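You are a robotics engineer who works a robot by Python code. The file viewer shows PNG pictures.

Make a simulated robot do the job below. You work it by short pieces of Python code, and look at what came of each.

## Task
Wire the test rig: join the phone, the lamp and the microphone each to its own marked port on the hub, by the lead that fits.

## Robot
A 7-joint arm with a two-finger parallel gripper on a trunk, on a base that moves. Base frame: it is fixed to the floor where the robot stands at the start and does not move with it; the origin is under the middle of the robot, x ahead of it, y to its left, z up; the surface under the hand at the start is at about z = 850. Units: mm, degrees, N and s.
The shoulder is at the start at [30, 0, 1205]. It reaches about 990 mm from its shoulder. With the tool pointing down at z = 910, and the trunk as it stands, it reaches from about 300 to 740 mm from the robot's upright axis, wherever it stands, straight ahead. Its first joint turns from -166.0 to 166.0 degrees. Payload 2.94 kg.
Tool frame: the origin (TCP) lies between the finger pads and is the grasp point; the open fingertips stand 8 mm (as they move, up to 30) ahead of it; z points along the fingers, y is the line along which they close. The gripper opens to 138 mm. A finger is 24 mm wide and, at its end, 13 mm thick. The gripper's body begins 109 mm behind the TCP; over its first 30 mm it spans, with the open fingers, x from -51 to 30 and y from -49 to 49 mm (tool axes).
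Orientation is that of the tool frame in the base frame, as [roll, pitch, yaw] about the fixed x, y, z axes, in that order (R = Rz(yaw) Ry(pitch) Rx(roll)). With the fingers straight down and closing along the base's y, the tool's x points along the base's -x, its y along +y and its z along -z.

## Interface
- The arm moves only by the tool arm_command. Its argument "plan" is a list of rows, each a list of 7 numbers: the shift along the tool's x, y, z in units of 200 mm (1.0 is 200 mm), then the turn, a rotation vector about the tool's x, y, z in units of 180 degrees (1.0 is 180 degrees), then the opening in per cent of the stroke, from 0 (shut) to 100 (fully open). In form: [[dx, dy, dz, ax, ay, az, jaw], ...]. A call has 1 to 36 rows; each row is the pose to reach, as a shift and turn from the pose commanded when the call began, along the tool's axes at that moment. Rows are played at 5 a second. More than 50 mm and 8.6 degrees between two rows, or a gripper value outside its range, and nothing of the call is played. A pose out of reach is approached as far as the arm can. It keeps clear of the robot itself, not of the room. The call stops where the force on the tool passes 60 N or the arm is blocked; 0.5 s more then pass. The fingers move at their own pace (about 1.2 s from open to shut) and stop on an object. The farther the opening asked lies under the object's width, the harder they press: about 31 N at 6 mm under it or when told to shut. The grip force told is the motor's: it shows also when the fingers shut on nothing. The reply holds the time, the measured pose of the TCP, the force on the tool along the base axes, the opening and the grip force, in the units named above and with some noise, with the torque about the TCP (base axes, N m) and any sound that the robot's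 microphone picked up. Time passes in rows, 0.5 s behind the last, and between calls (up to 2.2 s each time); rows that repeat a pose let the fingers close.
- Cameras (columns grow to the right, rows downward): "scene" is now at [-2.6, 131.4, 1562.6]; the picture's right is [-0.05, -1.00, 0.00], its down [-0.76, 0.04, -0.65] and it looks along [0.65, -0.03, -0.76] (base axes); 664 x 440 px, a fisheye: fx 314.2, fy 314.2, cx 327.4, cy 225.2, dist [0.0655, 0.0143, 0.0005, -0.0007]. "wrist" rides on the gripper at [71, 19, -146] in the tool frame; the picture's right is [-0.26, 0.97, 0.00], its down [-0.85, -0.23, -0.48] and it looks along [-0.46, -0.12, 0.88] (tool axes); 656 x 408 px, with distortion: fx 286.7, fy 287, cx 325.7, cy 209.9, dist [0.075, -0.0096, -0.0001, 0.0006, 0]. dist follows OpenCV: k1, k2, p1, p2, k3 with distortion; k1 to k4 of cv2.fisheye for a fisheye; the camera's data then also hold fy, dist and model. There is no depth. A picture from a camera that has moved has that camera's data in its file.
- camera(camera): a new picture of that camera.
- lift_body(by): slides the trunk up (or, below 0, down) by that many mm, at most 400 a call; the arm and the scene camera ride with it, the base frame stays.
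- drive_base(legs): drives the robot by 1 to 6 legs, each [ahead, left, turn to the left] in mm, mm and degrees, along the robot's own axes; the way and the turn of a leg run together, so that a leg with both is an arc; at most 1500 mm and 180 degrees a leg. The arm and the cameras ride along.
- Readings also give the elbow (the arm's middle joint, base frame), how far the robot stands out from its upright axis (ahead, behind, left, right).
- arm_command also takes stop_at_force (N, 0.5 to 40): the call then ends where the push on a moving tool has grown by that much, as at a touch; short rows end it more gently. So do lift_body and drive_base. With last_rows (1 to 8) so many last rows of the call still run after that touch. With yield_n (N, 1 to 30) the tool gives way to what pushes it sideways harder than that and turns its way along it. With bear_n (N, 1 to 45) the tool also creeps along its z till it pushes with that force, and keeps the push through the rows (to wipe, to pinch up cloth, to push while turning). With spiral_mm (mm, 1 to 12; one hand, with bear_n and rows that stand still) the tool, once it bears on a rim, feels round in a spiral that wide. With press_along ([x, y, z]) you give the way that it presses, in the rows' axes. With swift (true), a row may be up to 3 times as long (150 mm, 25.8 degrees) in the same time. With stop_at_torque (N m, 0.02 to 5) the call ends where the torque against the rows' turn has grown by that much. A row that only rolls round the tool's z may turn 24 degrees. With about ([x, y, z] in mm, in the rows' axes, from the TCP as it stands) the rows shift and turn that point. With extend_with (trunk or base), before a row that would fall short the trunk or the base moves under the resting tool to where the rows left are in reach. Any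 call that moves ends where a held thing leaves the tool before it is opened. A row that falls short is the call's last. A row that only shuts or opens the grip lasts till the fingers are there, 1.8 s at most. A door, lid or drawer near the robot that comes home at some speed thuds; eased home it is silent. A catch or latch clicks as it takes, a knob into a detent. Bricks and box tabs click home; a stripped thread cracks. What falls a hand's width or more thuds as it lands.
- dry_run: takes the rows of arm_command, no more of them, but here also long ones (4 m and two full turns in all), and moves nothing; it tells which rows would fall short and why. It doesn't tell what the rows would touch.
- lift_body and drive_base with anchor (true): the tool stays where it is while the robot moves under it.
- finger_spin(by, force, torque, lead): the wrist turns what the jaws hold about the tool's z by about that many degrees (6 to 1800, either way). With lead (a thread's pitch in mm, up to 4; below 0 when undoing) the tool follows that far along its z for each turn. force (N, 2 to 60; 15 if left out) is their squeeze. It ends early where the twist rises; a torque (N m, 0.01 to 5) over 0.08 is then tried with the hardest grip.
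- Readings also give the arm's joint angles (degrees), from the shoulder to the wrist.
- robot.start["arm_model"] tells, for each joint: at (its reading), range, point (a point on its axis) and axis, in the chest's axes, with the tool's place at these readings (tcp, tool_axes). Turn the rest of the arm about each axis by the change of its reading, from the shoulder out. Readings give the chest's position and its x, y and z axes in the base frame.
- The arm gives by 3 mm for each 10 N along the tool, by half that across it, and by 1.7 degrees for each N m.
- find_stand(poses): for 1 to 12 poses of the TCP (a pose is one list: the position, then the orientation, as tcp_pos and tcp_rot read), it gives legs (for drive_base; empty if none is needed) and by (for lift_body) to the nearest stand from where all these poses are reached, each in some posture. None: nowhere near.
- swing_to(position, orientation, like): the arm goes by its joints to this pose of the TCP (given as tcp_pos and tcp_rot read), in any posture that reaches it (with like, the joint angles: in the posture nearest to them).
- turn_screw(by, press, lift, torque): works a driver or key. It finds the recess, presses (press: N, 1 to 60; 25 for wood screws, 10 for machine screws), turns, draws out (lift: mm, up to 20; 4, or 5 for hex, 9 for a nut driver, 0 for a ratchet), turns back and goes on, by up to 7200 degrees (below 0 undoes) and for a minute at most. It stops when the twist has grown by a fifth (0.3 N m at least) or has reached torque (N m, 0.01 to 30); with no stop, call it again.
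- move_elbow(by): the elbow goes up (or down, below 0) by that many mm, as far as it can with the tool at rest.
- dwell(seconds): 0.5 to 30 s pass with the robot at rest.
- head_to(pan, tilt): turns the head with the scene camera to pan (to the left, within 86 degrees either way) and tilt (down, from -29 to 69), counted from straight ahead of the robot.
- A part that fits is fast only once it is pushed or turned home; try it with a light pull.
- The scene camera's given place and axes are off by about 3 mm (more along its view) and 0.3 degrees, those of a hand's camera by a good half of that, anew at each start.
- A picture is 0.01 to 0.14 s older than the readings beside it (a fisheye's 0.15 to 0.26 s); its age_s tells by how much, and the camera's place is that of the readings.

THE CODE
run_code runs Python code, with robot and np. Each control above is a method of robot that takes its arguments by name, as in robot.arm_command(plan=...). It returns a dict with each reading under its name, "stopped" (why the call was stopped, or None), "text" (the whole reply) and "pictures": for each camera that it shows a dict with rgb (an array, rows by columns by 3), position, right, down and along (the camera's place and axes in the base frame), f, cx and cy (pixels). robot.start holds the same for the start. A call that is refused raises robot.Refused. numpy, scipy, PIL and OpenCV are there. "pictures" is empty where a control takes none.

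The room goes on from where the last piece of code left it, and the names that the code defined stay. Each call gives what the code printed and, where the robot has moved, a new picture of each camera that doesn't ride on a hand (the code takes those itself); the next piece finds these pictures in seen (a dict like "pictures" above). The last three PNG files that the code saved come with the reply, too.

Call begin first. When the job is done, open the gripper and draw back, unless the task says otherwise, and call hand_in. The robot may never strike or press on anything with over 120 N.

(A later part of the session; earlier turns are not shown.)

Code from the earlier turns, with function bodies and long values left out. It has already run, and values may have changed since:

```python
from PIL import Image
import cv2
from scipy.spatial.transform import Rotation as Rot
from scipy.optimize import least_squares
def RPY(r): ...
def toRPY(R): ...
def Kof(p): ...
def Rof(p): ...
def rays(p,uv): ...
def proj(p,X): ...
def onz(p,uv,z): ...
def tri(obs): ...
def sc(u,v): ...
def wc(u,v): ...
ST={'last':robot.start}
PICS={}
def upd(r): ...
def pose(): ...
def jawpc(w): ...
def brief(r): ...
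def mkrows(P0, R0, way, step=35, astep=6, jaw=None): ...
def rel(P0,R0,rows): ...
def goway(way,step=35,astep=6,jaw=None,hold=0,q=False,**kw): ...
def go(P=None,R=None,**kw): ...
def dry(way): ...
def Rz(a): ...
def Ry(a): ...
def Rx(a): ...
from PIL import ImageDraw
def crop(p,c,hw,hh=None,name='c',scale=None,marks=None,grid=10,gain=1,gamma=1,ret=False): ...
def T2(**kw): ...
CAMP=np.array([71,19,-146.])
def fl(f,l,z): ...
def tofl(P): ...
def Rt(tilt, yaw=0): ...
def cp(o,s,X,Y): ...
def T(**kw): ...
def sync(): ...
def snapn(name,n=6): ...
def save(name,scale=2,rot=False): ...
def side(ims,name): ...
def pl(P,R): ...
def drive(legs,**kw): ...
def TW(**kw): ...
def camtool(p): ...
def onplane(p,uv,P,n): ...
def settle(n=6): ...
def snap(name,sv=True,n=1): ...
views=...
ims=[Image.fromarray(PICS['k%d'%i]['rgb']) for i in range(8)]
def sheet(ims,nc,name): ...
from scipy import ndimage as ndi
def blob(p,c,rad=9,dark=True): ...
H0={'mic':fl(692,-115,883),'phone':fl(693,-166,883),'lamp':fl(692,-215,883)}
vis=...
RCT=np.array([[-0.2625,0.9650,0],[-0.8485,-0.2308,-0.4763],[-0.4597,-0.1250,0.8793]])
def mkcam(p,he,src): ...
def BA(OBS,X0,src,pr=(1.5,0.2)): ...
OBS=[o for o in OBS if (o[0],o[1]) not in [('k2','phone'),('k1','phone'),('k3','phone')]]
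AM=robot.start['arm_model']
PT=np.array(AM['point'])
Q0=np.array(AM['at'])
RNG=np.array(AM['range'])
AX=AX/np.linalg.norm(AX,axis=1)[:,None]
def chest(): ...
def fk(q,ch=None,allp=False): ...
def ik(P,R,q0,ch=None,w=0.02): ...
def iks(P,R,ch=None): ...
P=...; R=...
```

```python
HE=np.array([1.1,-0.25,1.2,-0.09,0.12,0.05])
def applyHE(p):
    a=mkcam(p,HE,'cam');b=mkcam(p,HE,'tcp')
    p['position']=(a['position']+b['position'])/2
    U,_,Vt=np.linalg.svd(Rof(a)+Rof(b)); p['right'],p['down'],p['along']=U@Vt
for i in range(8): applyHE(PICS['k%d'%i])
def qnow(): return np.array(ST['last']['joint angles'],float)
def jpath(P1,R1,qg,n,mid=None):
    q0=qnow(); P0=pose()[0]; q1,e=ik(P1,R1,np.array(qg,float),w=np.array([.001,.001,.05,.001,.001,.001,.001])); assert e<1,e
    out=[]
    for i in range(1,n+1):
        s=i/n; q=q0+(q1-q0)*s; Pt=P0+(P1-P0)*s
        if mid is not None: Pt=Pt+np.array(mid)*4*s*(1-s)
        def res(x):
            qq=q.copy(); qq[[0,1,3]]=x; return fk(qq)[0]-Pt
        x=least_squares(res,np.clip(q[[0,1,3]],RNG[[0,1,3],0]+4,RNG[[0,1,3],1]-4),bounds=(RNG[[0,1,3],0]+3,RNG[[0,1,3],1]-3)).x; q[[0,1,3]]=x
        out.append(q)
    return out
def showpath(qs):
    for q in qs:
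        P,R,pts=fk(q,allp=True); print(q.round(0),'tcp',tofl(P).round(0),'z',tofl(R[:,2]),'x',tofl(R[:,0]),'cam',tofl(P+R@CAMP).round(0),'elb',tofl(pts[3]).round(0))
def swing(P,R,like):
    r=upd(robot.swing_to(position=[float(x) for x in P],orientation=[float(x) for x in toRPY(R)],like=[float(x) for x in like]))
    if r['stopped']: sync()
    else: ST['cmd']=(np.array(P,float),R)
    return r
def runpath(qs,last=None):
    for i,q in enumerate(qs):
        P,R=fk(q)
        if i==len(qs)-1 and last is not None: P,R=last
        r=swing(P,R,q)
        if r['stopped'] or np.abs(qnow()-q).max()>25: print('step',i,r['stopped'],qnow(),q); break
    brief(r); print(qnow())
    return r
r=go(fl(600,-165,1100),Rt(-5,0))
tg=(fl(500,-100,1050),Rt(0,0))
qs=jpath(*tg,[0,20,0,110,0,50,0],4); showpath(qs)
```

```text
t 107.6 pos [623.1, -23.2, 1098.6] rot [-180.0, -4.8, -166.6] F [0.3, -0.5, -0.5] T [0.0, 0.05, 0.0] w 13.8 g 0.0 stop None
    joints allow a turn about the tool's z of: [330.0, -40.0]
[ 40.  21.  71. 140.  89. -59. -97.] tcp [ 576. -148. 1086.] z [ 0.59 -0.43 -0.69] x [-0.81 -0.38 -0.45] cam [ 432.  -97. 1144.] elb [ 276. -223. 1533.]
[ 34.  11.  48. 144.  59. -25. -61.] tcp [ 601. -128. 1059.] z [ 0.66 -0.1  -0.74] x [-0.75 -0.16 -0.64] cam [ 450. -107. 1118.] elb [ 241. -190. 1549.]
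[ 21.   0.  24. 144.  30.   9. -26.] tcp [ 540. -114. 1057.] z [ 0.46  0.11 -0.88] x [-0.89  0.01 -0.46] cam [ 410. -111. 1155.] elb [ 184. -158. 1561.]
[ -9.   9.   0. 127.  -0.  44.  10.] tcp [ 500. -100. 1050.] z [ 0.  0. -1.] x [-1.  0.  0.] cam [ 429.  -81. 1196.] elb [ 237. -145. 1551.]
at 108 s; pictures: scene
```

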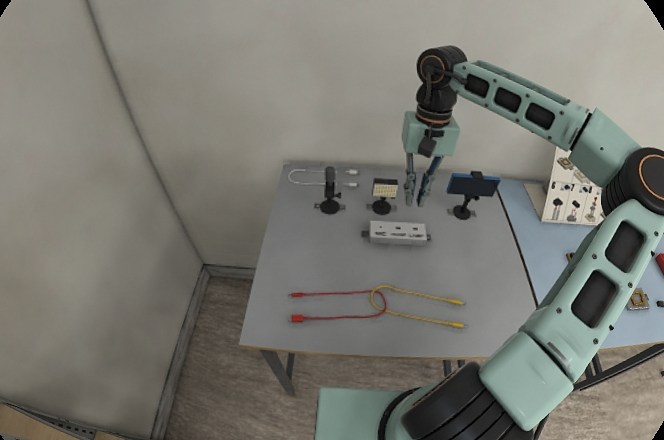

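```python
tg=(fl(600,-100,1100),Rt(0,0))
qs=jpath(*tg,[0,20,0,110,0,50,0],4); showpath(qs)
r=runpath(qs,tg)
r=goway([(fl(480,0,1020),Rt(0,-83)),(fl(415,60,950),Rt(-45,-83))],jaw=jawpc(34)); print(qnow())
p=snap('g1')
```

```text
[ 43.  20.  71. 137.  89. -56. -97.] tcp [ 601. -148. 1099.] z [ 0.6  -0.4  -0.69] x [-0.8  -0.33 -0.5 ] cam [ 456.  -97. 1155.] elb [ 271. -227. 1535.]
[ 36.   2.  48. 144.  59. -18. -62.] tcp [ 605. -132. 1098.] z [ 0.7 -0.1 -0.7] x [-0.71 -0.2  -0.68] cam [ 450. -113. 1149.] elb [ 195. -161. 1560.]
[ 25.   3.  24. 132.  30.  20. -27.] tcp [ 600. -116. 1100.] z [ 0.46  0.18 -0.87] x [-0.88  0.03 -0.47] cam [ 469. -122. 1197.] elb [ 202. -169. 1558.]
[ -7.  18.   0. 105.  -0.  57.   8.] tcp [ 600. -100. 1100.] z [ 0.  0. -1.] x [-1.  0.  0.] cam [ 529.  -81. 1246.] elb [ 290. -141. 1533.]
t 114.5 pos [606.6, 37.5, 1100.1] rot [-179.9, 0.0, -166.8] F [-0.1, -0.1, 0.6] T [0.01, -0.02, -0.01] w 13.8 g 0.2 stop None
[ -7.   17.9   0.2 105.1  -0.2  57.    7.6]
t 119.4 pos [391.0, 152.4, 950.5] rot [179.7, -44.9, 110.2] F [-0.1, 0.6, 0.4] T [0.02, 0.03, -0.01] w 33.9 g 0.0 stop None
    joints allow a turn about the tool's z of: [160.0, -320.0]
[ 12.3  33.8  18.4 141.9  78.2  35.7  10.4]
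at 120 s; pictures: scene, g1.png
```

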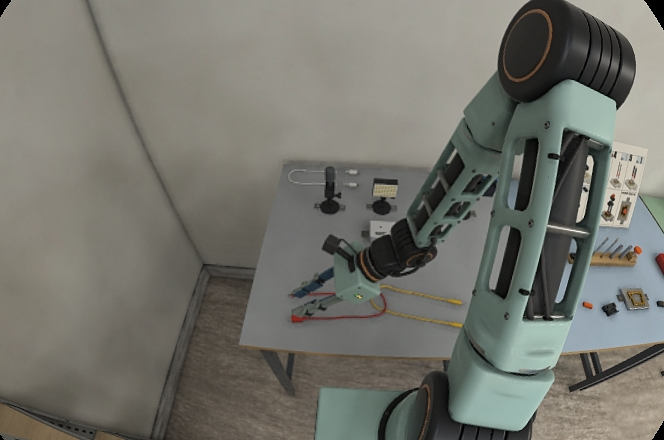

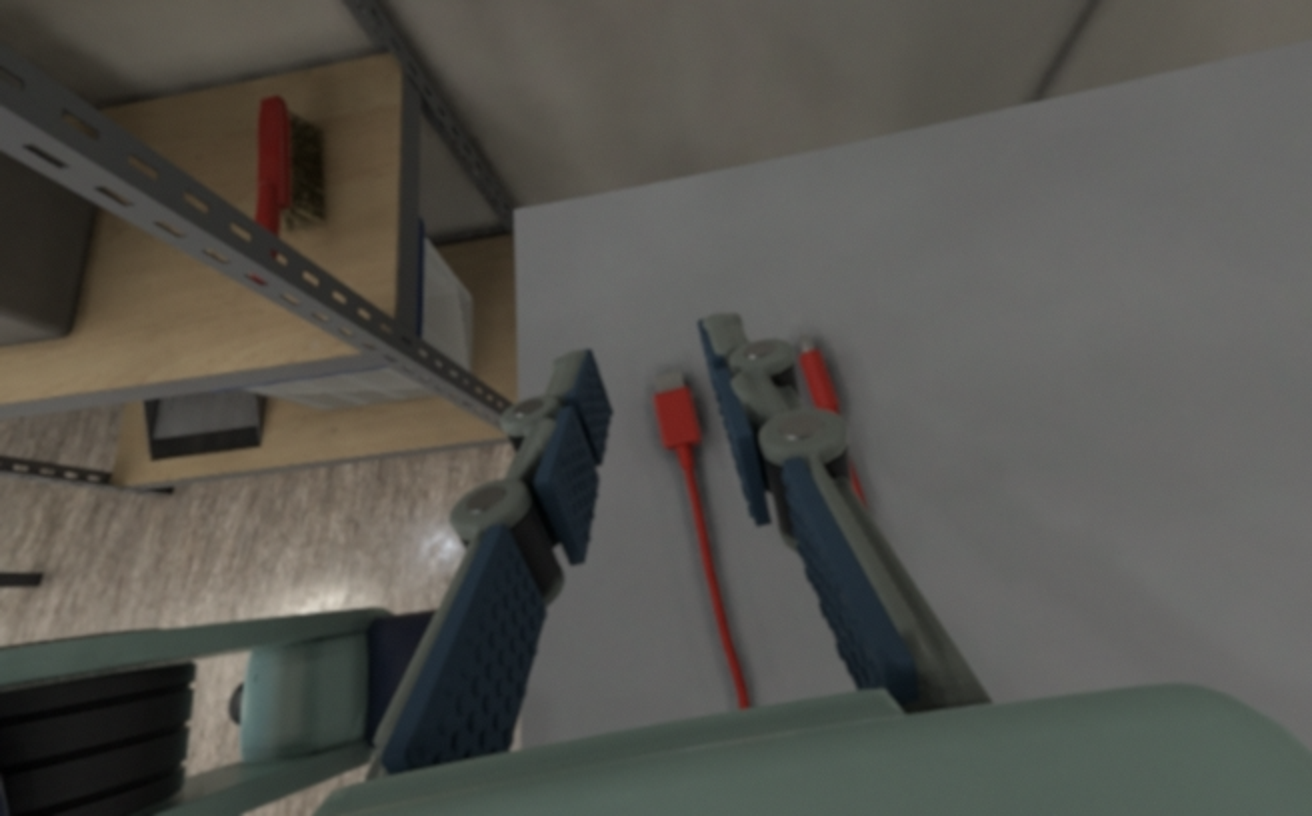

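```python
def rect(p,C,U,V,hu,hv,s=10,grid=10,gamma=0.7,gain=1,marks=None,lab=(0,0),sg=(1,1)):
    # picture of the plane through C; right=U, up=V; labels lab+sg*offset
    if isinstance(p,str): p=PICS[p]
    C,U,V=map(lambda a:np.array(a,float),(C,U,V))
    us=(np.arange(int(2*hu*s))+.5)/s-hu; vs=hv-(np.arange(int(2*hv*s))+.5)/s
    X=C+us[None,:,None]*U+vs[:,None,None]*V
    c=(X-p['position'])@Rof(p).T
    if p['model']=='fisheye': uv=proj(p,X.reshape(-1,3)).reshape(X.shape[0],X.shape[1],2).astype(np.float32)
    else:
        x=c[...,0]/c[...,2];y=c[...,1]/c[...,2];k1,k2,p1,p2,k3=p['dist'];r2=x*x+y*y;f=1+k1*r2+k2*r2*r2
        uv=np.stack([p['f']*(x*f+2*p1*x*y+p2*(r2+2*x*x))+p['cx'],p['fy']*(y*f+p1*(r2+2*y*y)+2*p2*x*y)+p['cy']],-1).astype(np.float32)
        uv[(c[...,2]<1)|(r2>3)]=-99
    a=cv2.remap(p['rgb'],uv[...,0],uv[...,1],cv2.INTER_CUBIC)
    a=(np.clip(a/255.*gain,0,1)**gamma*255).astype(np.uint8)
    im=Image.fromarray(a);d=ImageDraw.Draw(im,'RGBA')
    if grid:
        for t in np.arange(np.ceil((lab[0]-hu)/grid)*grid,lab[0]+hu,grid):
            x=((t-lab[0])*sg[0]+hu)*s; d.line([(x,0),(x,im.height)],fill=(0,255,255,45)); d.text((x+2,1),'%g'%t,fill=(0,255,255))
        for t in np.arange(np.ceil((lab[1]-hv)/grid)*grid,lab[1]+hv,grid):
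            y=(hv-(t-lab[1])*sg[1])*s; d.line([(0,y),(im.width,y)],fill=(0,255,255,45)); d.text((1,y-11),'%g'%t,fill=(0,255,255))
    if marks is not None:
        for M in np.array(marks,float).reshape(-1,3):
            Mp=onplane(p,proj(p,M),C,np.cross(U,V))[0]-C
            x,y=(Mp@U+hu)*s,(hv-Mp@V)*s; d.line([(x-5,y),(x+5,y)],fill=(0,255,0)); d.line([(x,y-5),(x,y+5)],fill=(0,255,0))
    return im
def top(p,f,l,z,hl=40,hf=30,s=10,**kw):
    return rect(p,fl(f,l,z),fl(0,-1,0),fl(1,0,0),hl,hf,s,lab=(l,f),sg=(-1,1),**kw)
r=go(fl(412,40,905),jaw=jawpc(40))
p=snap('g2',sv=False,n=3)
side([top('g1',412,85,863,30,25),top('g2',412,85,863,30,25)],'c'); crop('g2',(330,170),80,70,'c2',gamma=.7)
```

```text
t 121.2 pos [393.0, 131.8, 905.2] rot [179.8, -45.0, 110.3] F [-0.5, -0.3, -0.1] T [0.01, -0.01, -0.01] w 40.1 g 0.1 stop None
    joints allow a turn about the tool's z of: [170.0, -310.0]
c2 origin 250 100 scale 6
at 123 s; pictures: scene, c.png, c2.png
```

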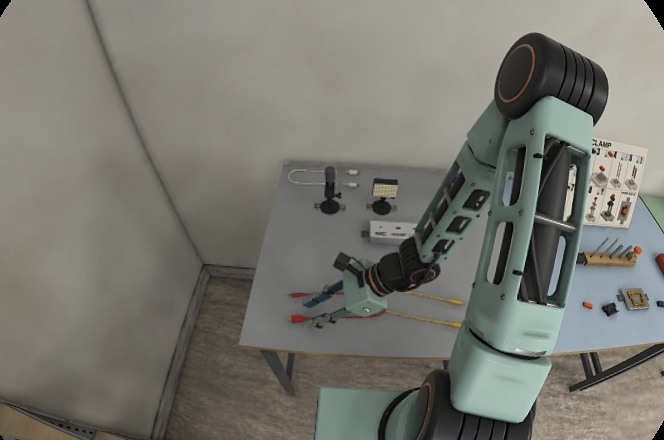

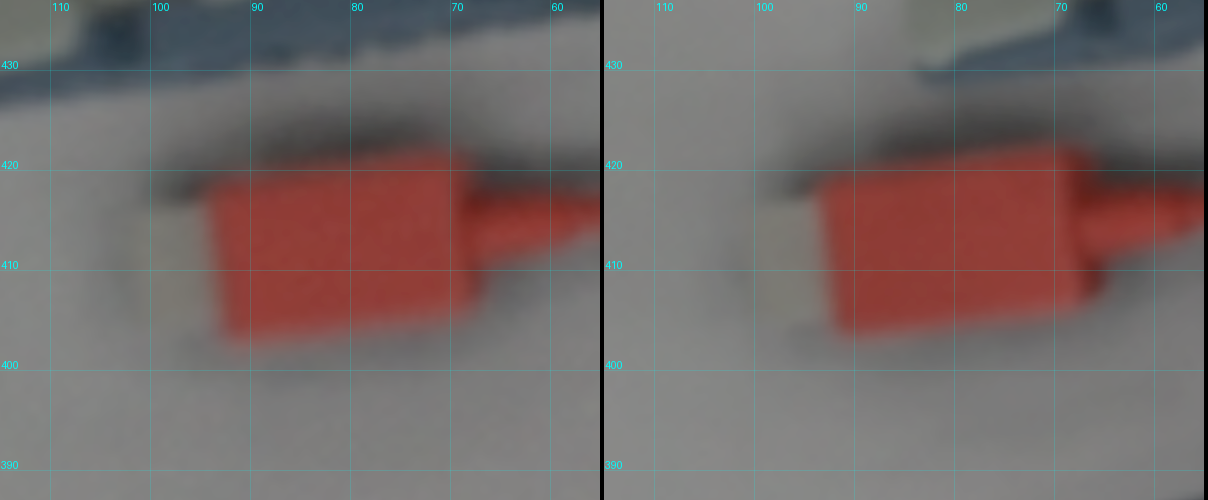

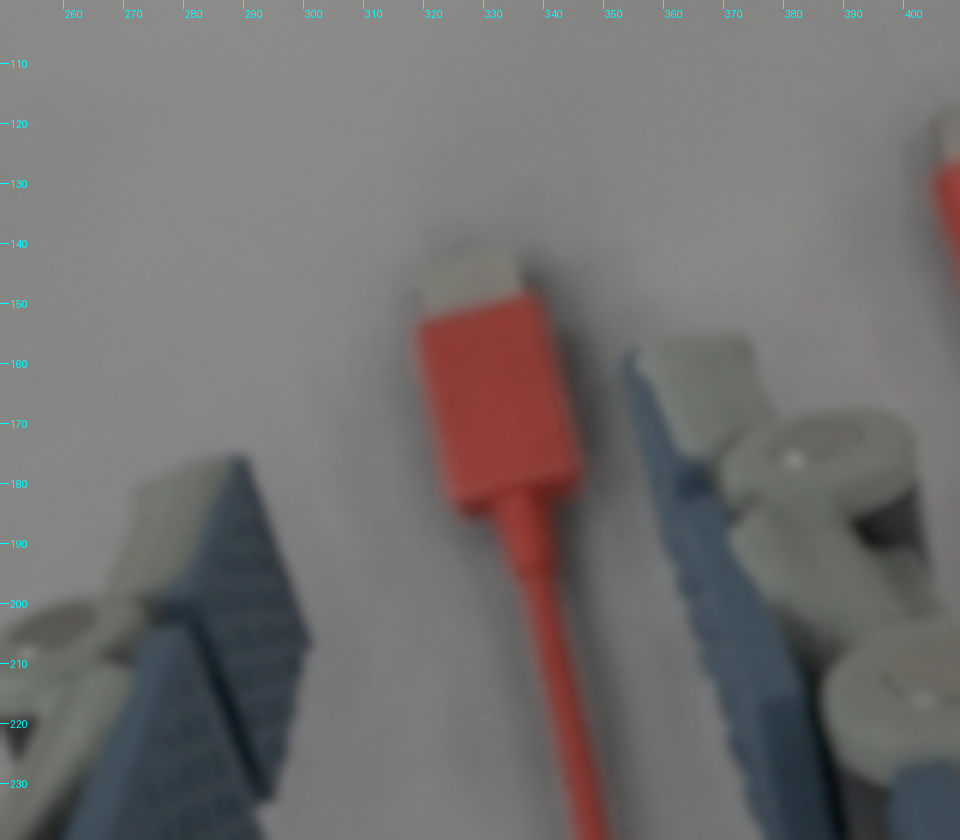

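```python
def toolcam(p):
    q=dict(p); q['tcp']=(np.zeros(3),np.eye(3)); return mkcam(q,np.array([0.9,-0.5,1.8,-0.1,0.03,0.1]),'tcp')
TC=toolcam(PICS['g2'])
o=(250,100)
print(onplane(TC,[cp(o,6,242,455),cp(o,6,627,352)],[12,0,0],[1,0,0]),onplane(TC,[cp(o,6,312,643)],[-12,0,0],[1,0,0]))
o=(250,130)
print(onplane(TC,[cp(o,6,362,248),cp(o,6,500,208)],[12,0,0],[1,0,0]),onplane(TC,[cp(o,6,423,440)],[-12,0,0],[1,0,0]))
ZT=21.;ZTAB=855.
def grasp_pose(front,head,tilt,back,zc):
    a=fl(np.cos(np.radians(head)),np.sin(np.radians(head)),0); R=Rt(-tilt,head-180)
    corner=fl(front[0],front[1],zc)-a*back
    return corner-R@np.array([-12,0,ZT]),R
P,R=grasp_pose((411.3,92.5),97.5,55,16,ZTAB+14)
print(tofl(P)); dry([(P,R),(P-[0,0,16],R)])
r=goway([(P+[0,0,15],R),(P,R)],jaw=jawpc(26)); print(qnow())
p=snap('g3',sv=False,n=2)
crop('g3',(330,170),80,70,'c2',gamma=.7); top('g3',412,80,863,35,25,marks=[pose()[0]+pose()[1]@np.array([x,y,ZT]) for x in (-12,12) for y in (-13,13)]).save('c.png')
```

```text
[[ 12.   -19.6   24.95]
 [ 12.    21.71  26.01]] [[-12.   -19.63  26.8 ]]
[[12.   -6.44 23.81]
 [12.    8.3  25.12]] [[-12.    -6.68  25.85]]
[414.74  66.41 890.87]
every row is in reach
t 124.2 pos [389.9, 160.2, 889.5] rot [-180.0, -55.1, 110.7] F [0.3, -0.1, 0.3] T [0.01, 0.0, 0.0] w 25.9 g 0.0 stop None
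    joints allow a turn about the tool's z of: [180.0, -300.0]
[ 17.2  53.9  17.3 135.   81.1  40.   -6.2]
c2 origin 250 100 scale 6
at 126 s; pictures: scene, c2.png, c.png
```

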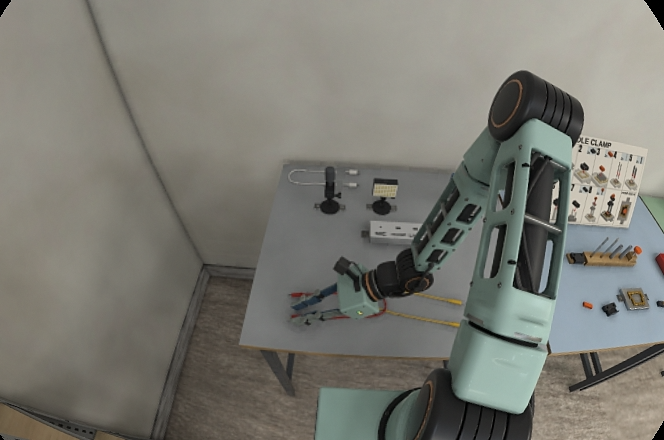

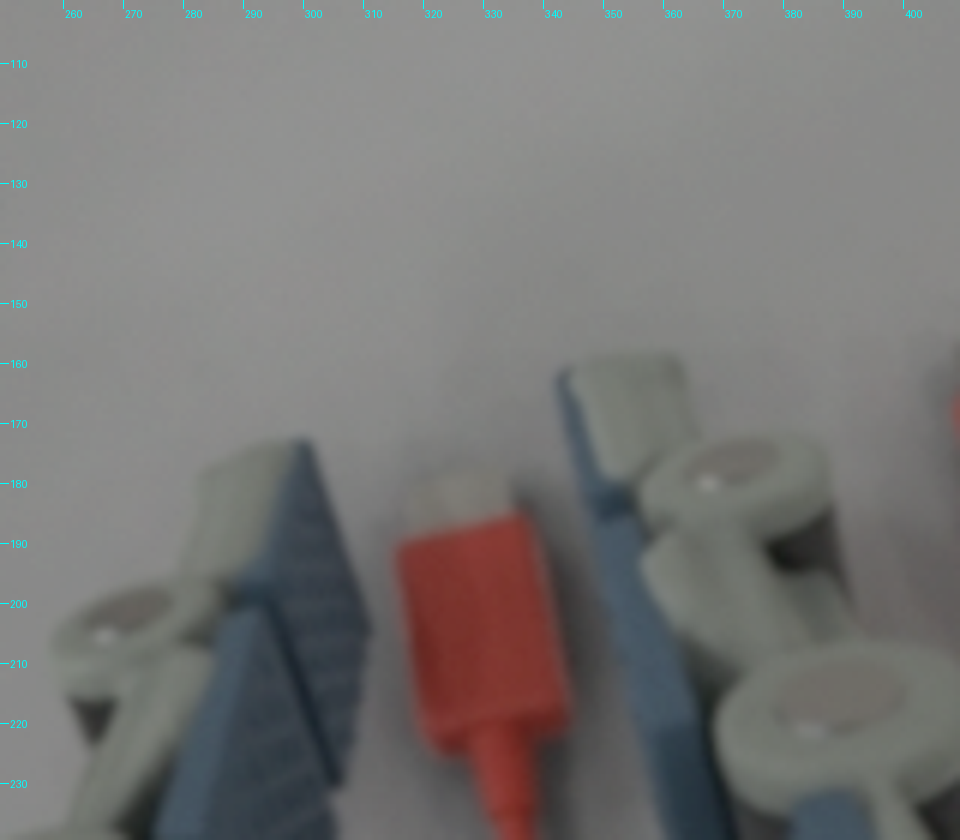

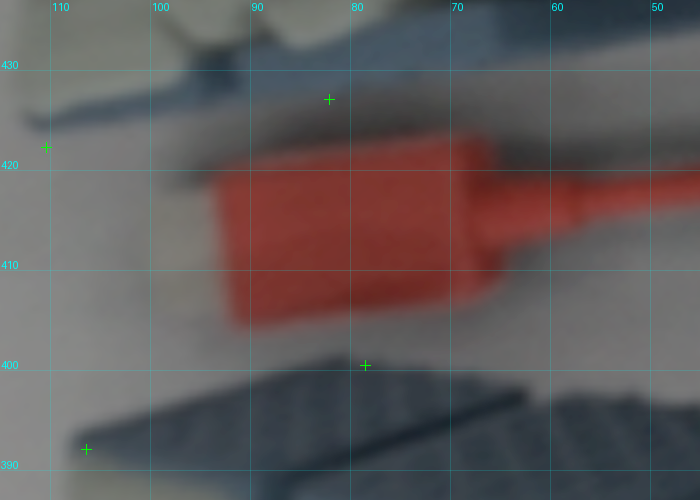

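```python
ZT=24.5;ZTAB=854.5
P,R=grasp_pose((411.8,92.5),97.5,55,16,ZTAB+8)
r=go(P,R,jaw=jawpc(22),step=5)
r=go(P-[0,0,14],step=1.5,stop_at_force=2.5)
settle(); Pm,Rm=pose(); print('corner',tofl(Pm+Rm@np.array([-12,0,ZT])),ST['last']['force'])
p=snap('g4',sv=False)
crop('g4',(330,170),80,70,'c2',gamma=.7)
```

```text
t 126.4 pos [390.4, 155.3, 886.6] rot [-179.9, -55.0, 110.6] F [-1.1, 0.0, -0.2] T [0.03, -0.01, -0.01] w 21.8 g 0.0 stop None
    joints allow a turn about the tool's z of: [180.0, -300.0]
t 128.8 pos [390.4, 156.1, 876.0] rot [-179.9, -55.0, 110.6] F [0.4, -0.4, 0.6] T [0.0, -0.02, -0.01] w 21.8 g 0.1 stop stopped in row 9: the force on the tool changed by as much as was asked; the commanded pose now lies on the row's line, as far along as the tool got
    joints allow a turn about the tool's z of: [180.0, -300.0] | stopped in row 9: the force on the tool changed by as much as was asked; the commanded pose now lies on the row's line, as far along as the tool got
corner [413.78  76.74 852.12] [0.6, -0.9, 0.6]
c2 origin 250 100 scale 6
at 131 s; pictures: scene, c2.png
```

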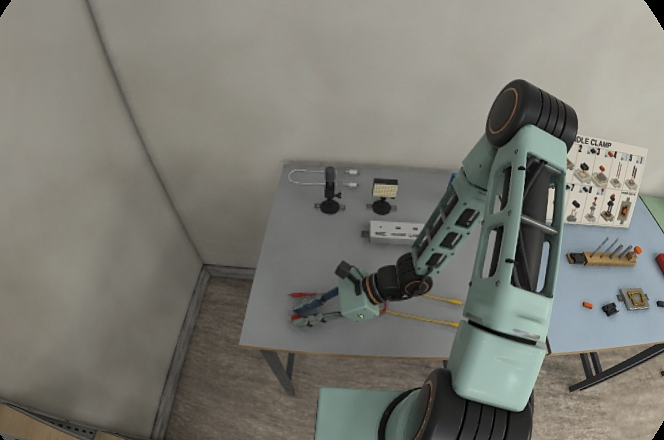

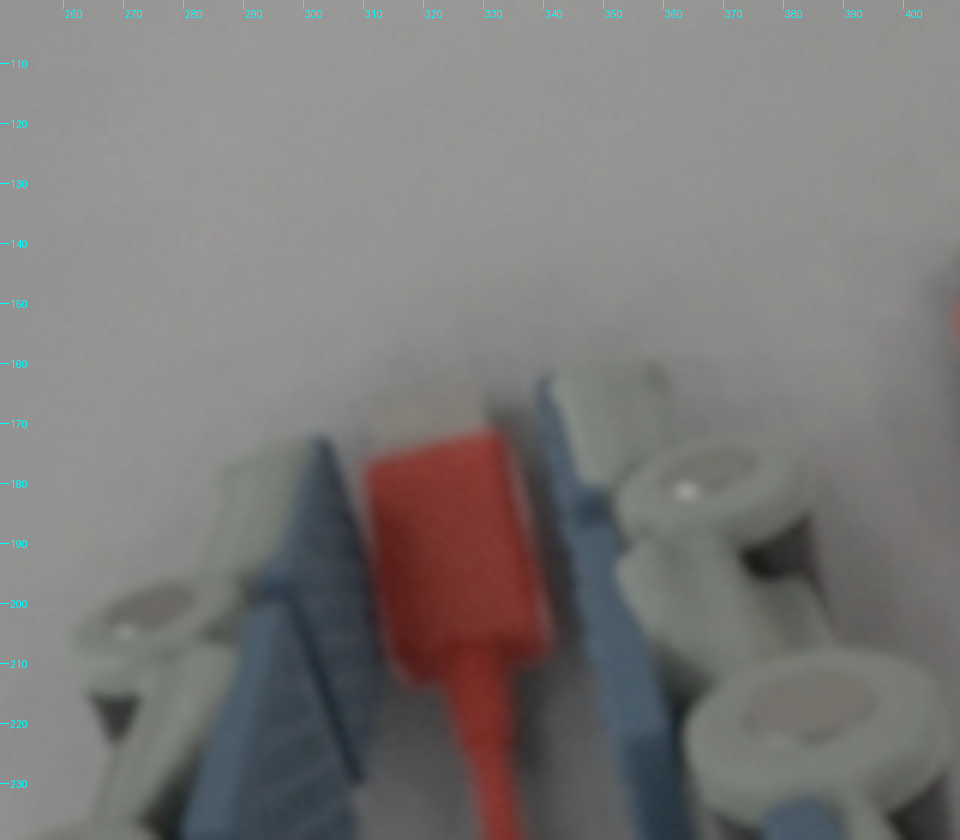

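```python
def grip(w,hold=3):
    return go(jaw=jawpc(w),hold=hold)
r=go(pose()[0]+[0,0,0.4],q=True)
r=grip(0,5)
p=snap('g5',sv=False)
r=go(ST['cmd'][0]+[0,0,30],step=8)
p=snap('g6',sv=False,n=2)
side([crop('g5',(325,185),40,45,scale=7,gamma=.7,ret=True),crop('g6',(325,185),40,45,scale=7,gamma=.7,ret=True)],'c')
```

```text
t 133.1 pos [390.7, 155.5, 876.7] rot [-179.9, -55.0, 110.6] F [0.7, -0.6, 0.3] T [0.04, 0.0, 0.0] w 17.2 g 30.7 stop None
    mean force: [0.18, 0.04, 0.15] | joints allow a turn about the tool's z of: [180.0, -300.0]
t 135.4 pos [388.7, 157.8, 907.0] rot [-179.9, -55.0, 110.6] F [0.2, 0.7, -0.4] T [0.0, -0.02, 0.03] w 0.2 g 25.1 stop None
    joints allow a turn about the tool's z of: [170.0, -300.0]
at 137 s; pictures: scene, c.png
```

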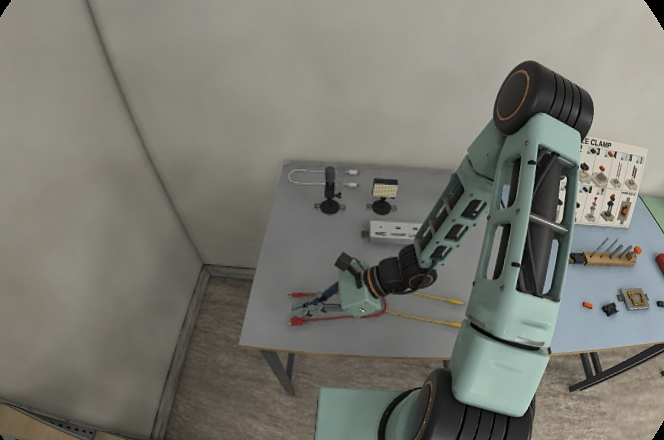

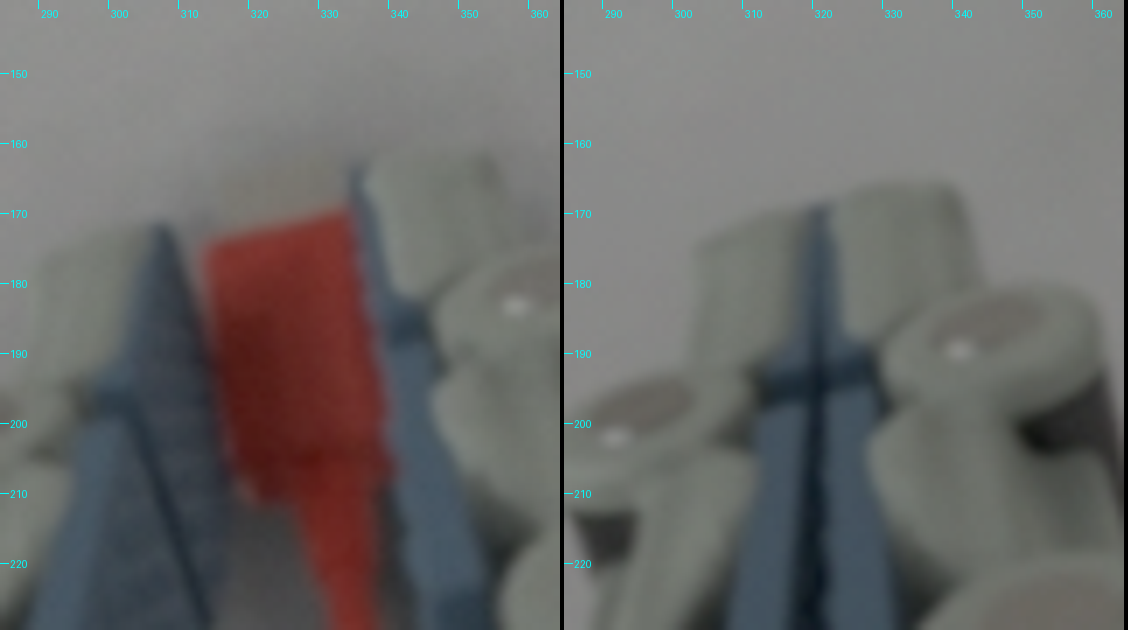

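```python
r=go(ST['cmd'][0]+[0,0,10],jaw=jawpc(50),hold=2)
p=snap('g7',sv=False,n=2)
side([crop('g7',(330,220),60,70,scale=5,gamma=.7,ret=True),top('g7',412,80,863,35,30,s=8)],'c')
```

```text
t 137.7 pos [389.6, 156.9, 917.5] rot [179.9, -54.8, 110.7] F [-0.7, 0.4, -0.4] T [0.0, 0.01, 0.0] w 49.5 g 0.4 stop None
    mean force: [-0.05, -0.13, 0.25] | joints allow a turn about the tool's z of: [170.0, -310.0]
at 139 s; pictures: scene, c.png
```

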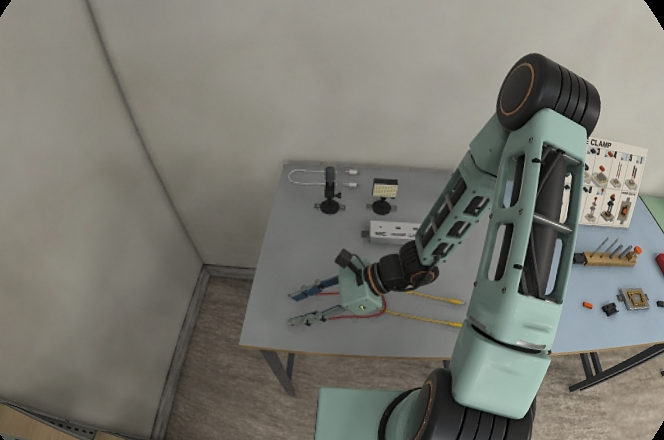

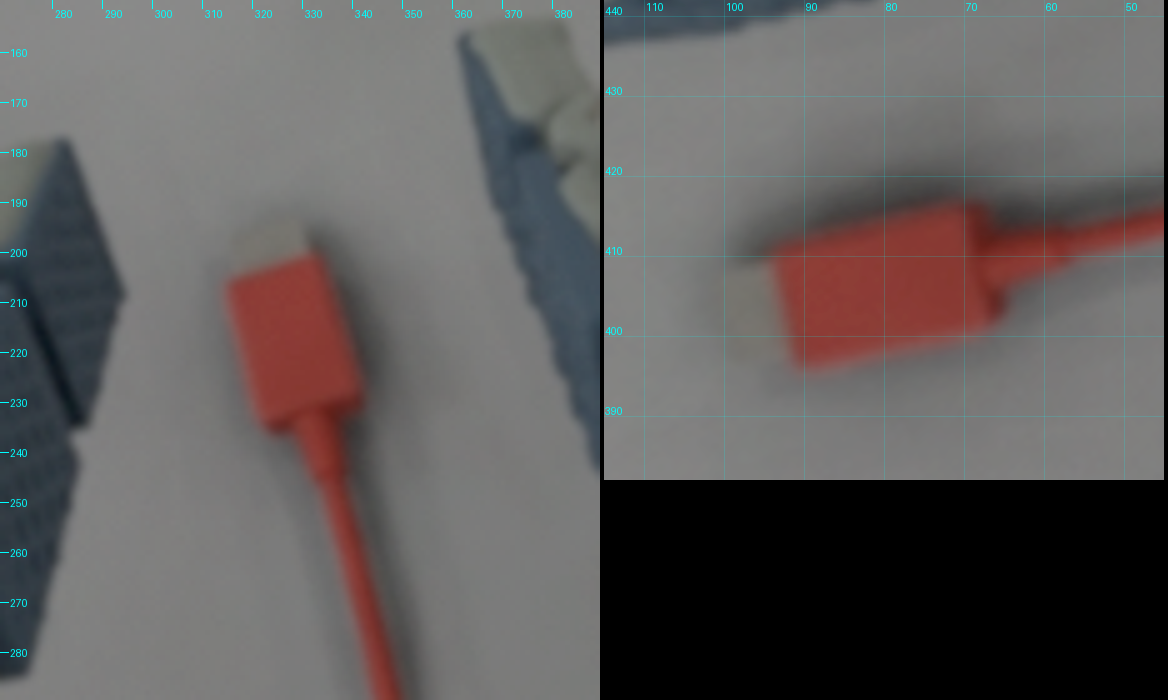

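```python
r=goway([(fl(412,60,960),Rt(-30,-83)),(fl(450,60,915),Rt(10,-20))],jaw=70); print(qnow())
snap('g8',sv=False,n=3)
r=goway([(fl(450,70,940),Rt(10,-20)),(fl(440,90,905),Rt(40,0))],jaw=70); print(qnow())
snap('g9',sv=False,n=3)
for k in ('g8','g9'):
    print(tofl(PICS[k]['position']))
    crop(k,proj(PICS[k],fl(406,82,860))[0],55,40,'c'+k,gamma=.7,scale=9)
```

```text
t 143.2 pos [425.1, 158.9, 916.2] rot [179.8, 10.0, 173.0] F [0.2, 0.3, -0.4] T [0.0, 0.0, 0.0] w 96.3 g 0.0 stop None
    joints allow a turn about the tool's z of: [170.0, -300.0]
[-59.2  29.6 -19.1 132.4   1.6  14.7  61.7]
t 147.7 pos [407.1, 185.8, 905.7] rot [-179.7, 39.9, -166.9] F [-0.6, 0.2, -0.4] T [0.03, 0.04, 0.04] w 96.3 g 0.0 stop None
    joints allow a turn about the tool's z of: [170.0, 0.0]
[-107.8   50.5  -43.9  143.    28.4  -14.2   51.1]
[ 368.55  109.77 1046.56]
cg8 origin 254 41 scale 9
[291.9  110.03 969.84]
cg9 origin 228 64 scale 9
at 150 s; pictures: scene, cg8.png, cg9.png
```

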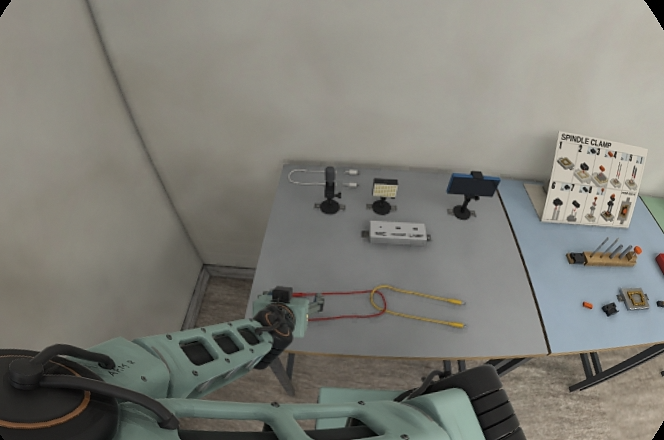

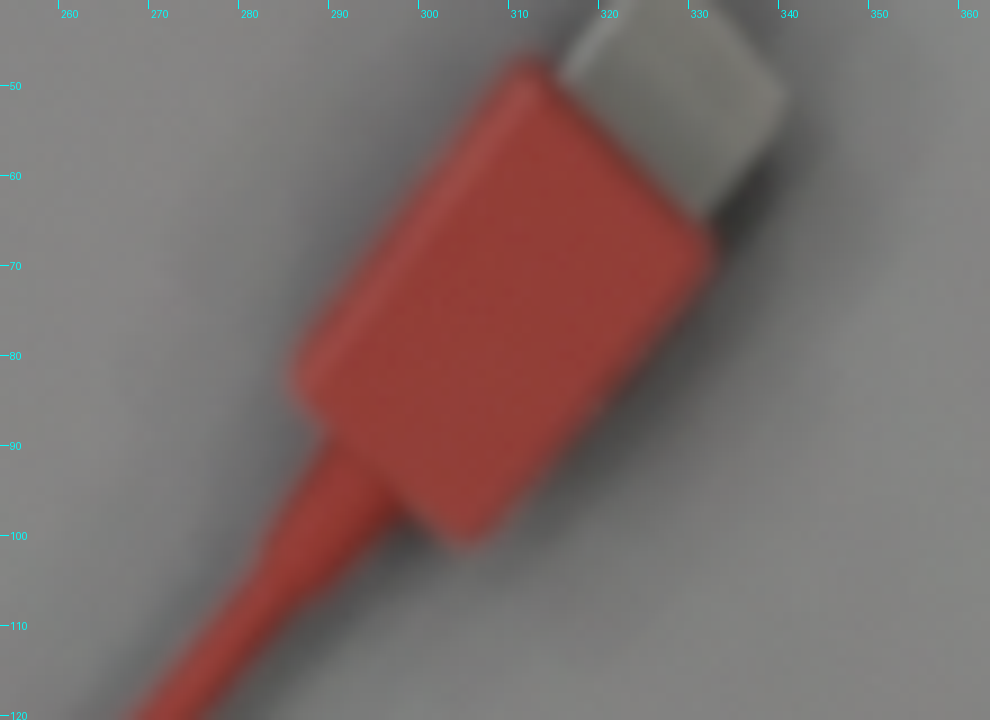

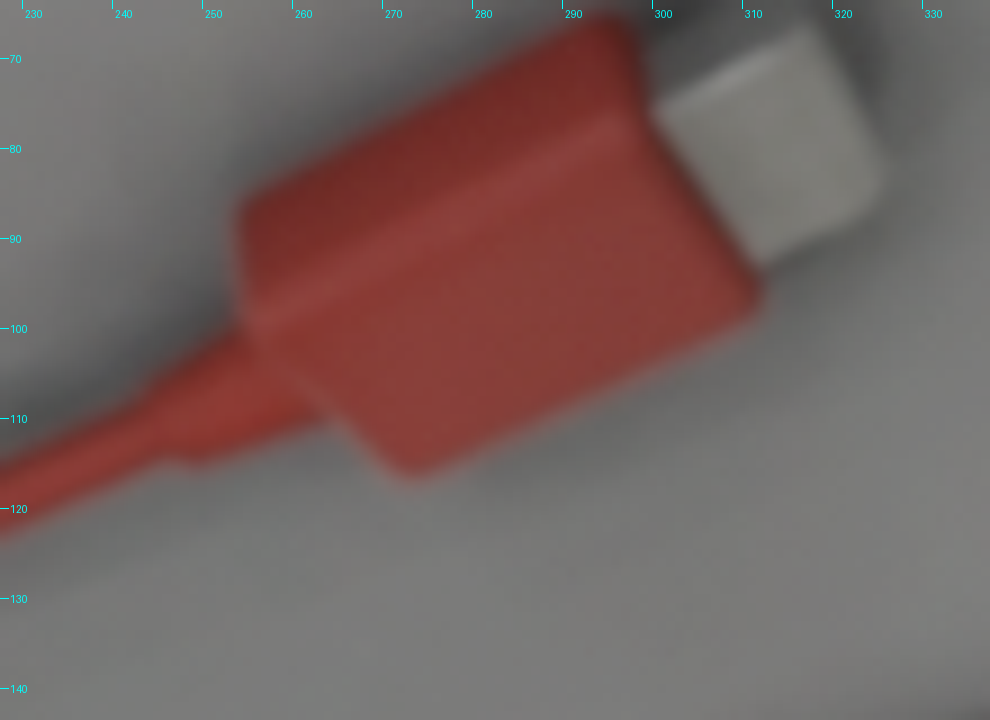

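```python
print(ST['last']['text']); print('elbow',tofl(ST['last']['elbow']))
print(tofl(fk(qnow(),allp=True)[2]))
o8,o9=(254,41),(228,64)
FR=T(g8=cp(o8,9,722,255),g9=cp(o9,9,770,305),g7=cp((270,150),5,320,252))
RR=T(g8=cp(o8,9,470,558),g9=cp(o9,9,410,495),g7=cp((270,150),5,364,392))
FL=T(g8=cp(o8,9,535,65),g9=cp(o9,9,635,110),g7=cp((270,150),5,224,281))
RL=T(g8=cp(o8,9,295,385),g9=cp(o9,9,245,325),g7=cp((270,150),5,258,418))
n=np.cross(FL-RL,[0,0,1]);print('bottom',tofl(onplane(PICS['g9'],[cp(o9,9,232,205),cp(o9,9,625,0)],FL,n)))
print(np.linalg.norm(FR-FL),np.linalg.norm(RR-RL),np.linalg.norm(FR-RR))
print('tip',T(g8=cp(o8,9,790,100),g9=cp(o9,9,892,195)))
```

```text
t: 149.8
tcp_pos: [406.7, 186.1, 905.5]
tcp_rot: [-179.9, 40.2, -166.9]
force: [0.3, -0.9, 0.2]
mean force: [0.39, -0.2, 0.2]
ft_torque: [0.01, 0.02, -0.01]
width: 96.3
grasp_force: 0.0
joint angles: [-108.2, 50.9, -44.0, 143.1, 28.8, -14.4, 51.2]
elbow: [47.5, 142.0, 1408.3]
trunk travel left (down, up): [-422.0, 32.0]
robot x, y, heading: [150.7, -129.4, 13.4]
stands out: [347.0, 283.0, 354.0, 283.0]
chest position: [151.1, -128.9, 1200.7]
chest axes: [[0.9723, 0.2335, 0.0], [-0.2335, 0.9723, 0.0], [0.0, 0.0, 1.0]]
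head pan, tilt: [5.0, 49.9]
elbow [  78.45  127.54 1408.3 ]
[[ 147.95 -159.58 1060.7 ]
 [ 147.95 -159.58 1200.7 ]
 [ 121.16  -80.1  1268.79]
 [  76.36  127.46 1408.65]
 [ 142.09  138.3  1312.3 ]
 [ 262.6    91.47 1112.55]
 [ 307.83   91.24 1059.13]]
[377.3 187.7 857.5] fl [410.   97.3 857.5] [[0.1, 0.2], [-0.4, -0.2], [-0.0, -0.2]]
[388.6 164.6 858.1] fl [415.8  72.3 858.1] [[0.9, 0.5], [-1.0, -0.4], [-0.4, -0.2]]
[362.6 180.8 857.8] fl [394.1  93.9 857.8] [[0.4, -0.0], [-0.6, -0.1], [-0.1, -0.1]]
[373.4 158.2 858.6] fl [399.5  69.5 858.6] [[0.3, 0.3], [-0.3, -0.2], [-0.2, -0.1]]
bottom [[399.49  69.59 850.2 ]
 [393.95  94.69 850.61]]
16.235554113258825 16.51292725494734 25.71420753793671
[370.6 195.  857.4] fl [405.1 105.9 857.4] [[0.1, -0.1], [-0.1, 0.0]]
tip [370.56 194.96 857.41]
at 150 s; pictures: none, as the robot has not moved
```

```python
r=goway([(fl(460,70,950),Rt(10,-20)),(fl(440,60,960),Rt(-30,-77))],jaw=jawpc(30)); print(qnow(),tofl(r['elbow']))
ZT=28.;ZTAB=850.3
Fc=tofl((FR+FL)/2); Rc=tofl((RR+RL)/2); hd=np.degrees(np.arctan2(*(Fc-Rc)[[1,0]])); print(Fc,hd)
P,R=grasp_pose(Fc,hd,35,22,ZTAB+14)
print(iks(P,R))
r=goway([(P+[0,0,20],R),(P,R)],jaw=jawpc(26)); print(qnow(),tofl(r['elbow']))
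p=snap('g3',sv=False,n=2)
def padmarks(w=None,zt=25):
    w=ST['last']['width'] if w is None else w
    return [pose()[0]+pose()[1]@np.array([x,y,zt]) for x in (-12,12) for y in (-w/2,w/2)]
side([crop('g3',(330,190),50,55,scale=6,gamma=.7,ret=True),top('g3',406,83,858,35,25,s=8,marks=padmarks())],'c')
```

```text
t 153.8 pos [414.6, 158.6, 960.2] rot [-179.7, -29.8, 115.7] F [0.0, -0.4, -0.5] T [0.03, -0.04, 0.03] w 29.6 g 0.0 stop None
    joints allow a turn about the tool's z of: [140.0, -210.0]
[-36.8  26.9 -24.1 135.3  70.   43.8  30.4] [ 308.03  -57.31 1506.6 ]
[402.06  95.62 857.66] 102.7415091006472
[array([-13.96,  37.83,   0.01, 138.48,  86.36,  35.07,   6.43]), array([   5.07,   39.94,   19.9 ,  138.42, -101.1 ,  -22.79, -170.  ]), array([ 31.41,  53.05,  47.96, 138.48, 162.  ,  -5.88, -80.16])]
t 154.9 pos [382.4, 159.3, 894.5] rot [179.9, -35.2, 115.9] F [0.0, -0.2, -0.3] T [-0.01, 0.03, -0.03] w 25.2 g 0.0 stop None
    joints allow a turn about the tool's z of: [160.0, -170.0]
[-31.4  39.5 -18.4 138.6  90.6  46.5   5.8] [ 368.52  -32.06 1456.5 ]
at 156 s; pictures: scene, c.png
```

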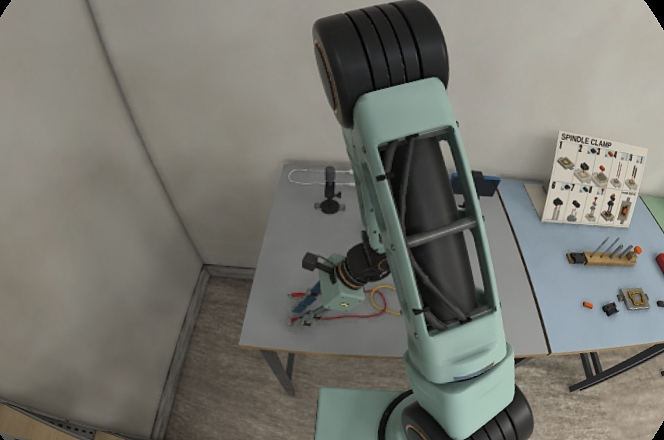

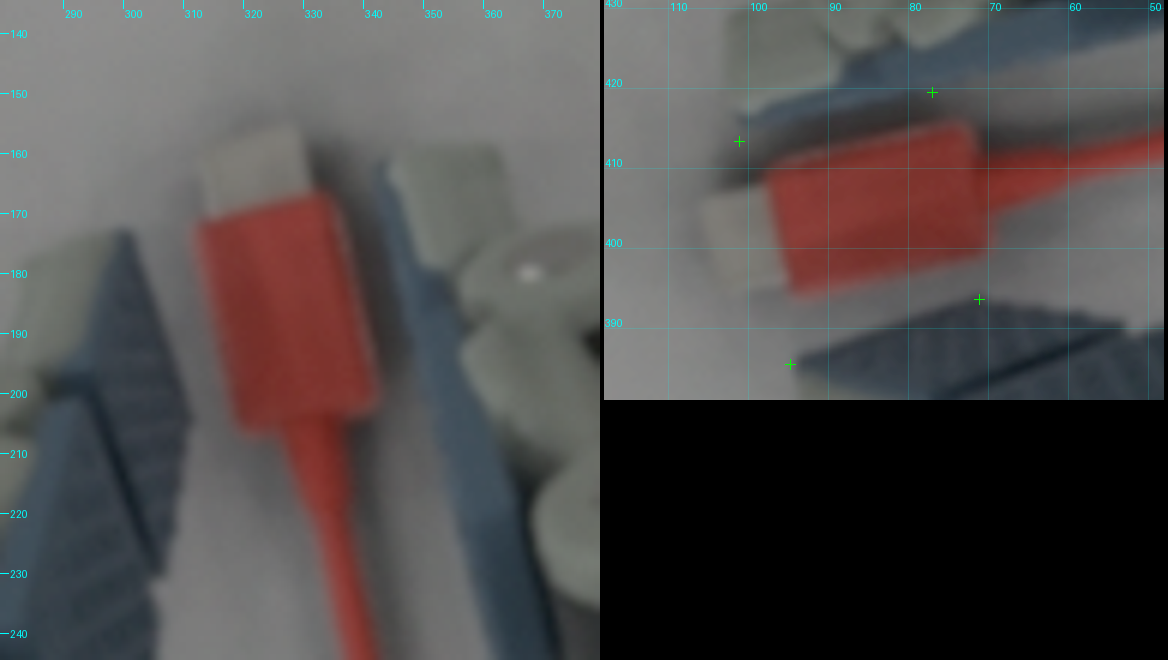

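```python
def touch(d=16,f=2.5,step=1.5):
    r=go(ST['cmd'][0]-[0,0,d],step=step,stop_at_force=f,q=True)
    r=settle(); Pm,Rm=pose(); print('touch corner',tofl(Pm+Rm@np.array([-12,0,ZT])),r['mean force'] if 'mean force' in r else r['force']); return r
r=go(P-[0,0,6],jaw=jawpc(21),step=5)
touch()
ims=[]
for w in (17.5,14,10):
    r=grip(w,4); p=snap('t%d'%w,sv=False); print(ST['last']['width'],ST['last']['grasp_force'],ST['last']['mean force'])
    ims.append(crop(p,(325,180),28,45,scale=7,gamma=.7,ret=True))
side(ims,'c')
```

```text
t 157.1 pos [383.0, 158.7, 889.4] rot [179.9, -35.0, 115.9] F [0.8, -0.6, -1.1] T [-0.04, 0.0, 0.06] w 20.6 g 0.0 stop None
    joints allow a turn about the tool's z of: [160.0, -170.0]
touch corner [407.82  73.46 850.77] [0.33, 0.35, 0.15]
t 161.4 pos [383.3, 158.3, 881.8] rot [179.9, -34.9, 115.8] F [-0.3, -0.2, -0.4] T [0.04, 0.0, 0.03] w 17.7 g 0.1 stop None
    mean force: [0.12, 0.19, 0.26] | joints allow a turn about the tool's z of: [170.0, -170.0]
17.7 0.1 [-0.39, 0.0, -0.1]
t 163.6 pos [383.4, 158.3, 881.7] rot [179.9, -34.9, 115.8] F [-0.5, 0.3, 0.1] T [-0.02, 0.01, -0.01] w 17.3 g 14.2 stop None
    mean force: [0.08, -0.06, 0.05] | joints allow a turn about the tool's z of: [170.0, -170.0]
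17.3 14.6 [-0.06, 0.56, 0.0]
t 166.0 pos [383.3, 158.3, 881.7] rot [179.9, -34.9, 115.8] F [0.0, -0.9, 1.0] T [-0.01, 0.0, -0.01] w 17.3 g 30.4 stop None
    mean force: [-0.17, -0.14, -0.07] | joints allow a turn about the tool's z of: [170.0, -170.0]
17.3 30.9 [0.3, -0.21, 0.04]
at 167 s; pictures: scene, c.png
```

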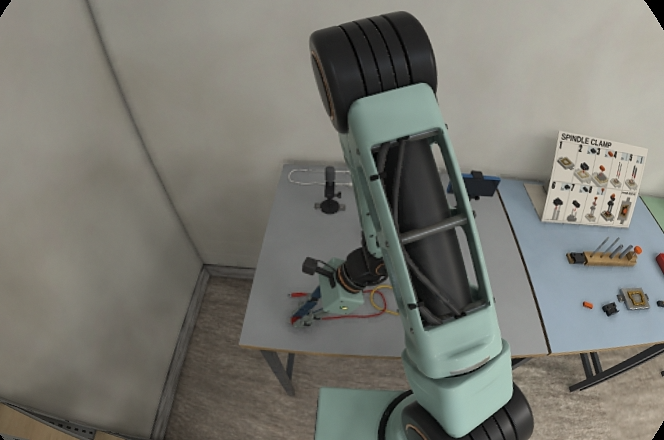

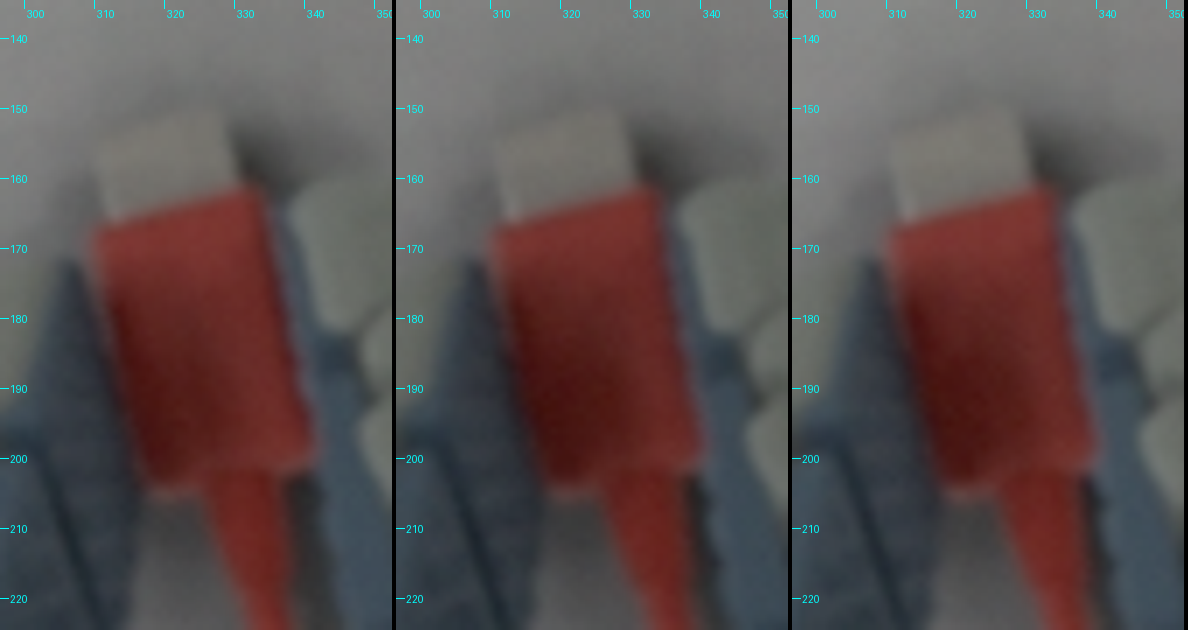

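```python
ims=[]
for d in (3,7,20):
    r=go(ST['cmd'][0]+[0,0,d],step=3); p=snap('t',sv=False); print(ST['last']['width'],ST['last']['grasp_force'],ST['last']['mean force'])
    ims.append(crop(p,(325,180),28,45,scale=7,gamma=.7,ret=True))
    if ST['last']['width']<14: break
side(ims,'c')
```

```text
t 167.6 pos [382.1, 158.4, 882.7] rot [179.9, -34.9, 115.8] F [0.2, -0.6, 0.0] T [-0.02, 0.01, 0.01] w 17.3 g 30.7 stop None
    joints allow a turn about the tool's z of: [170.0, -170.0]
17.3 31.2 [0.08, -0.34, -0.11]
t 169.5 pos [383.1, 159.2, 889.6] rot [179.9, -35.1, 115.9] F [0.7, -0.4, -1.4] T [0.01, 0.01, -0.03] w 17.3 g 30.6 stop None
    joints allow a turn about the tool's z of: [160.0, -170.0]
17.3 30.9 [0.11, 0.03, 0.0]
t 172.2 pos [381.7, 157.6, 910.6] rot [180.0, -34.9, 115.9] F [0.6, 0.9, 0.1] T [-0.02, 0.0, 0.01] w 17.3 g 31.0 stop None
    joints allow a turn about the tool's z of: [160.0, -180.0]
17.3 30.8 [0.13, -0.44, -0.37]
at 173 s; pictures: scene, c.png
```

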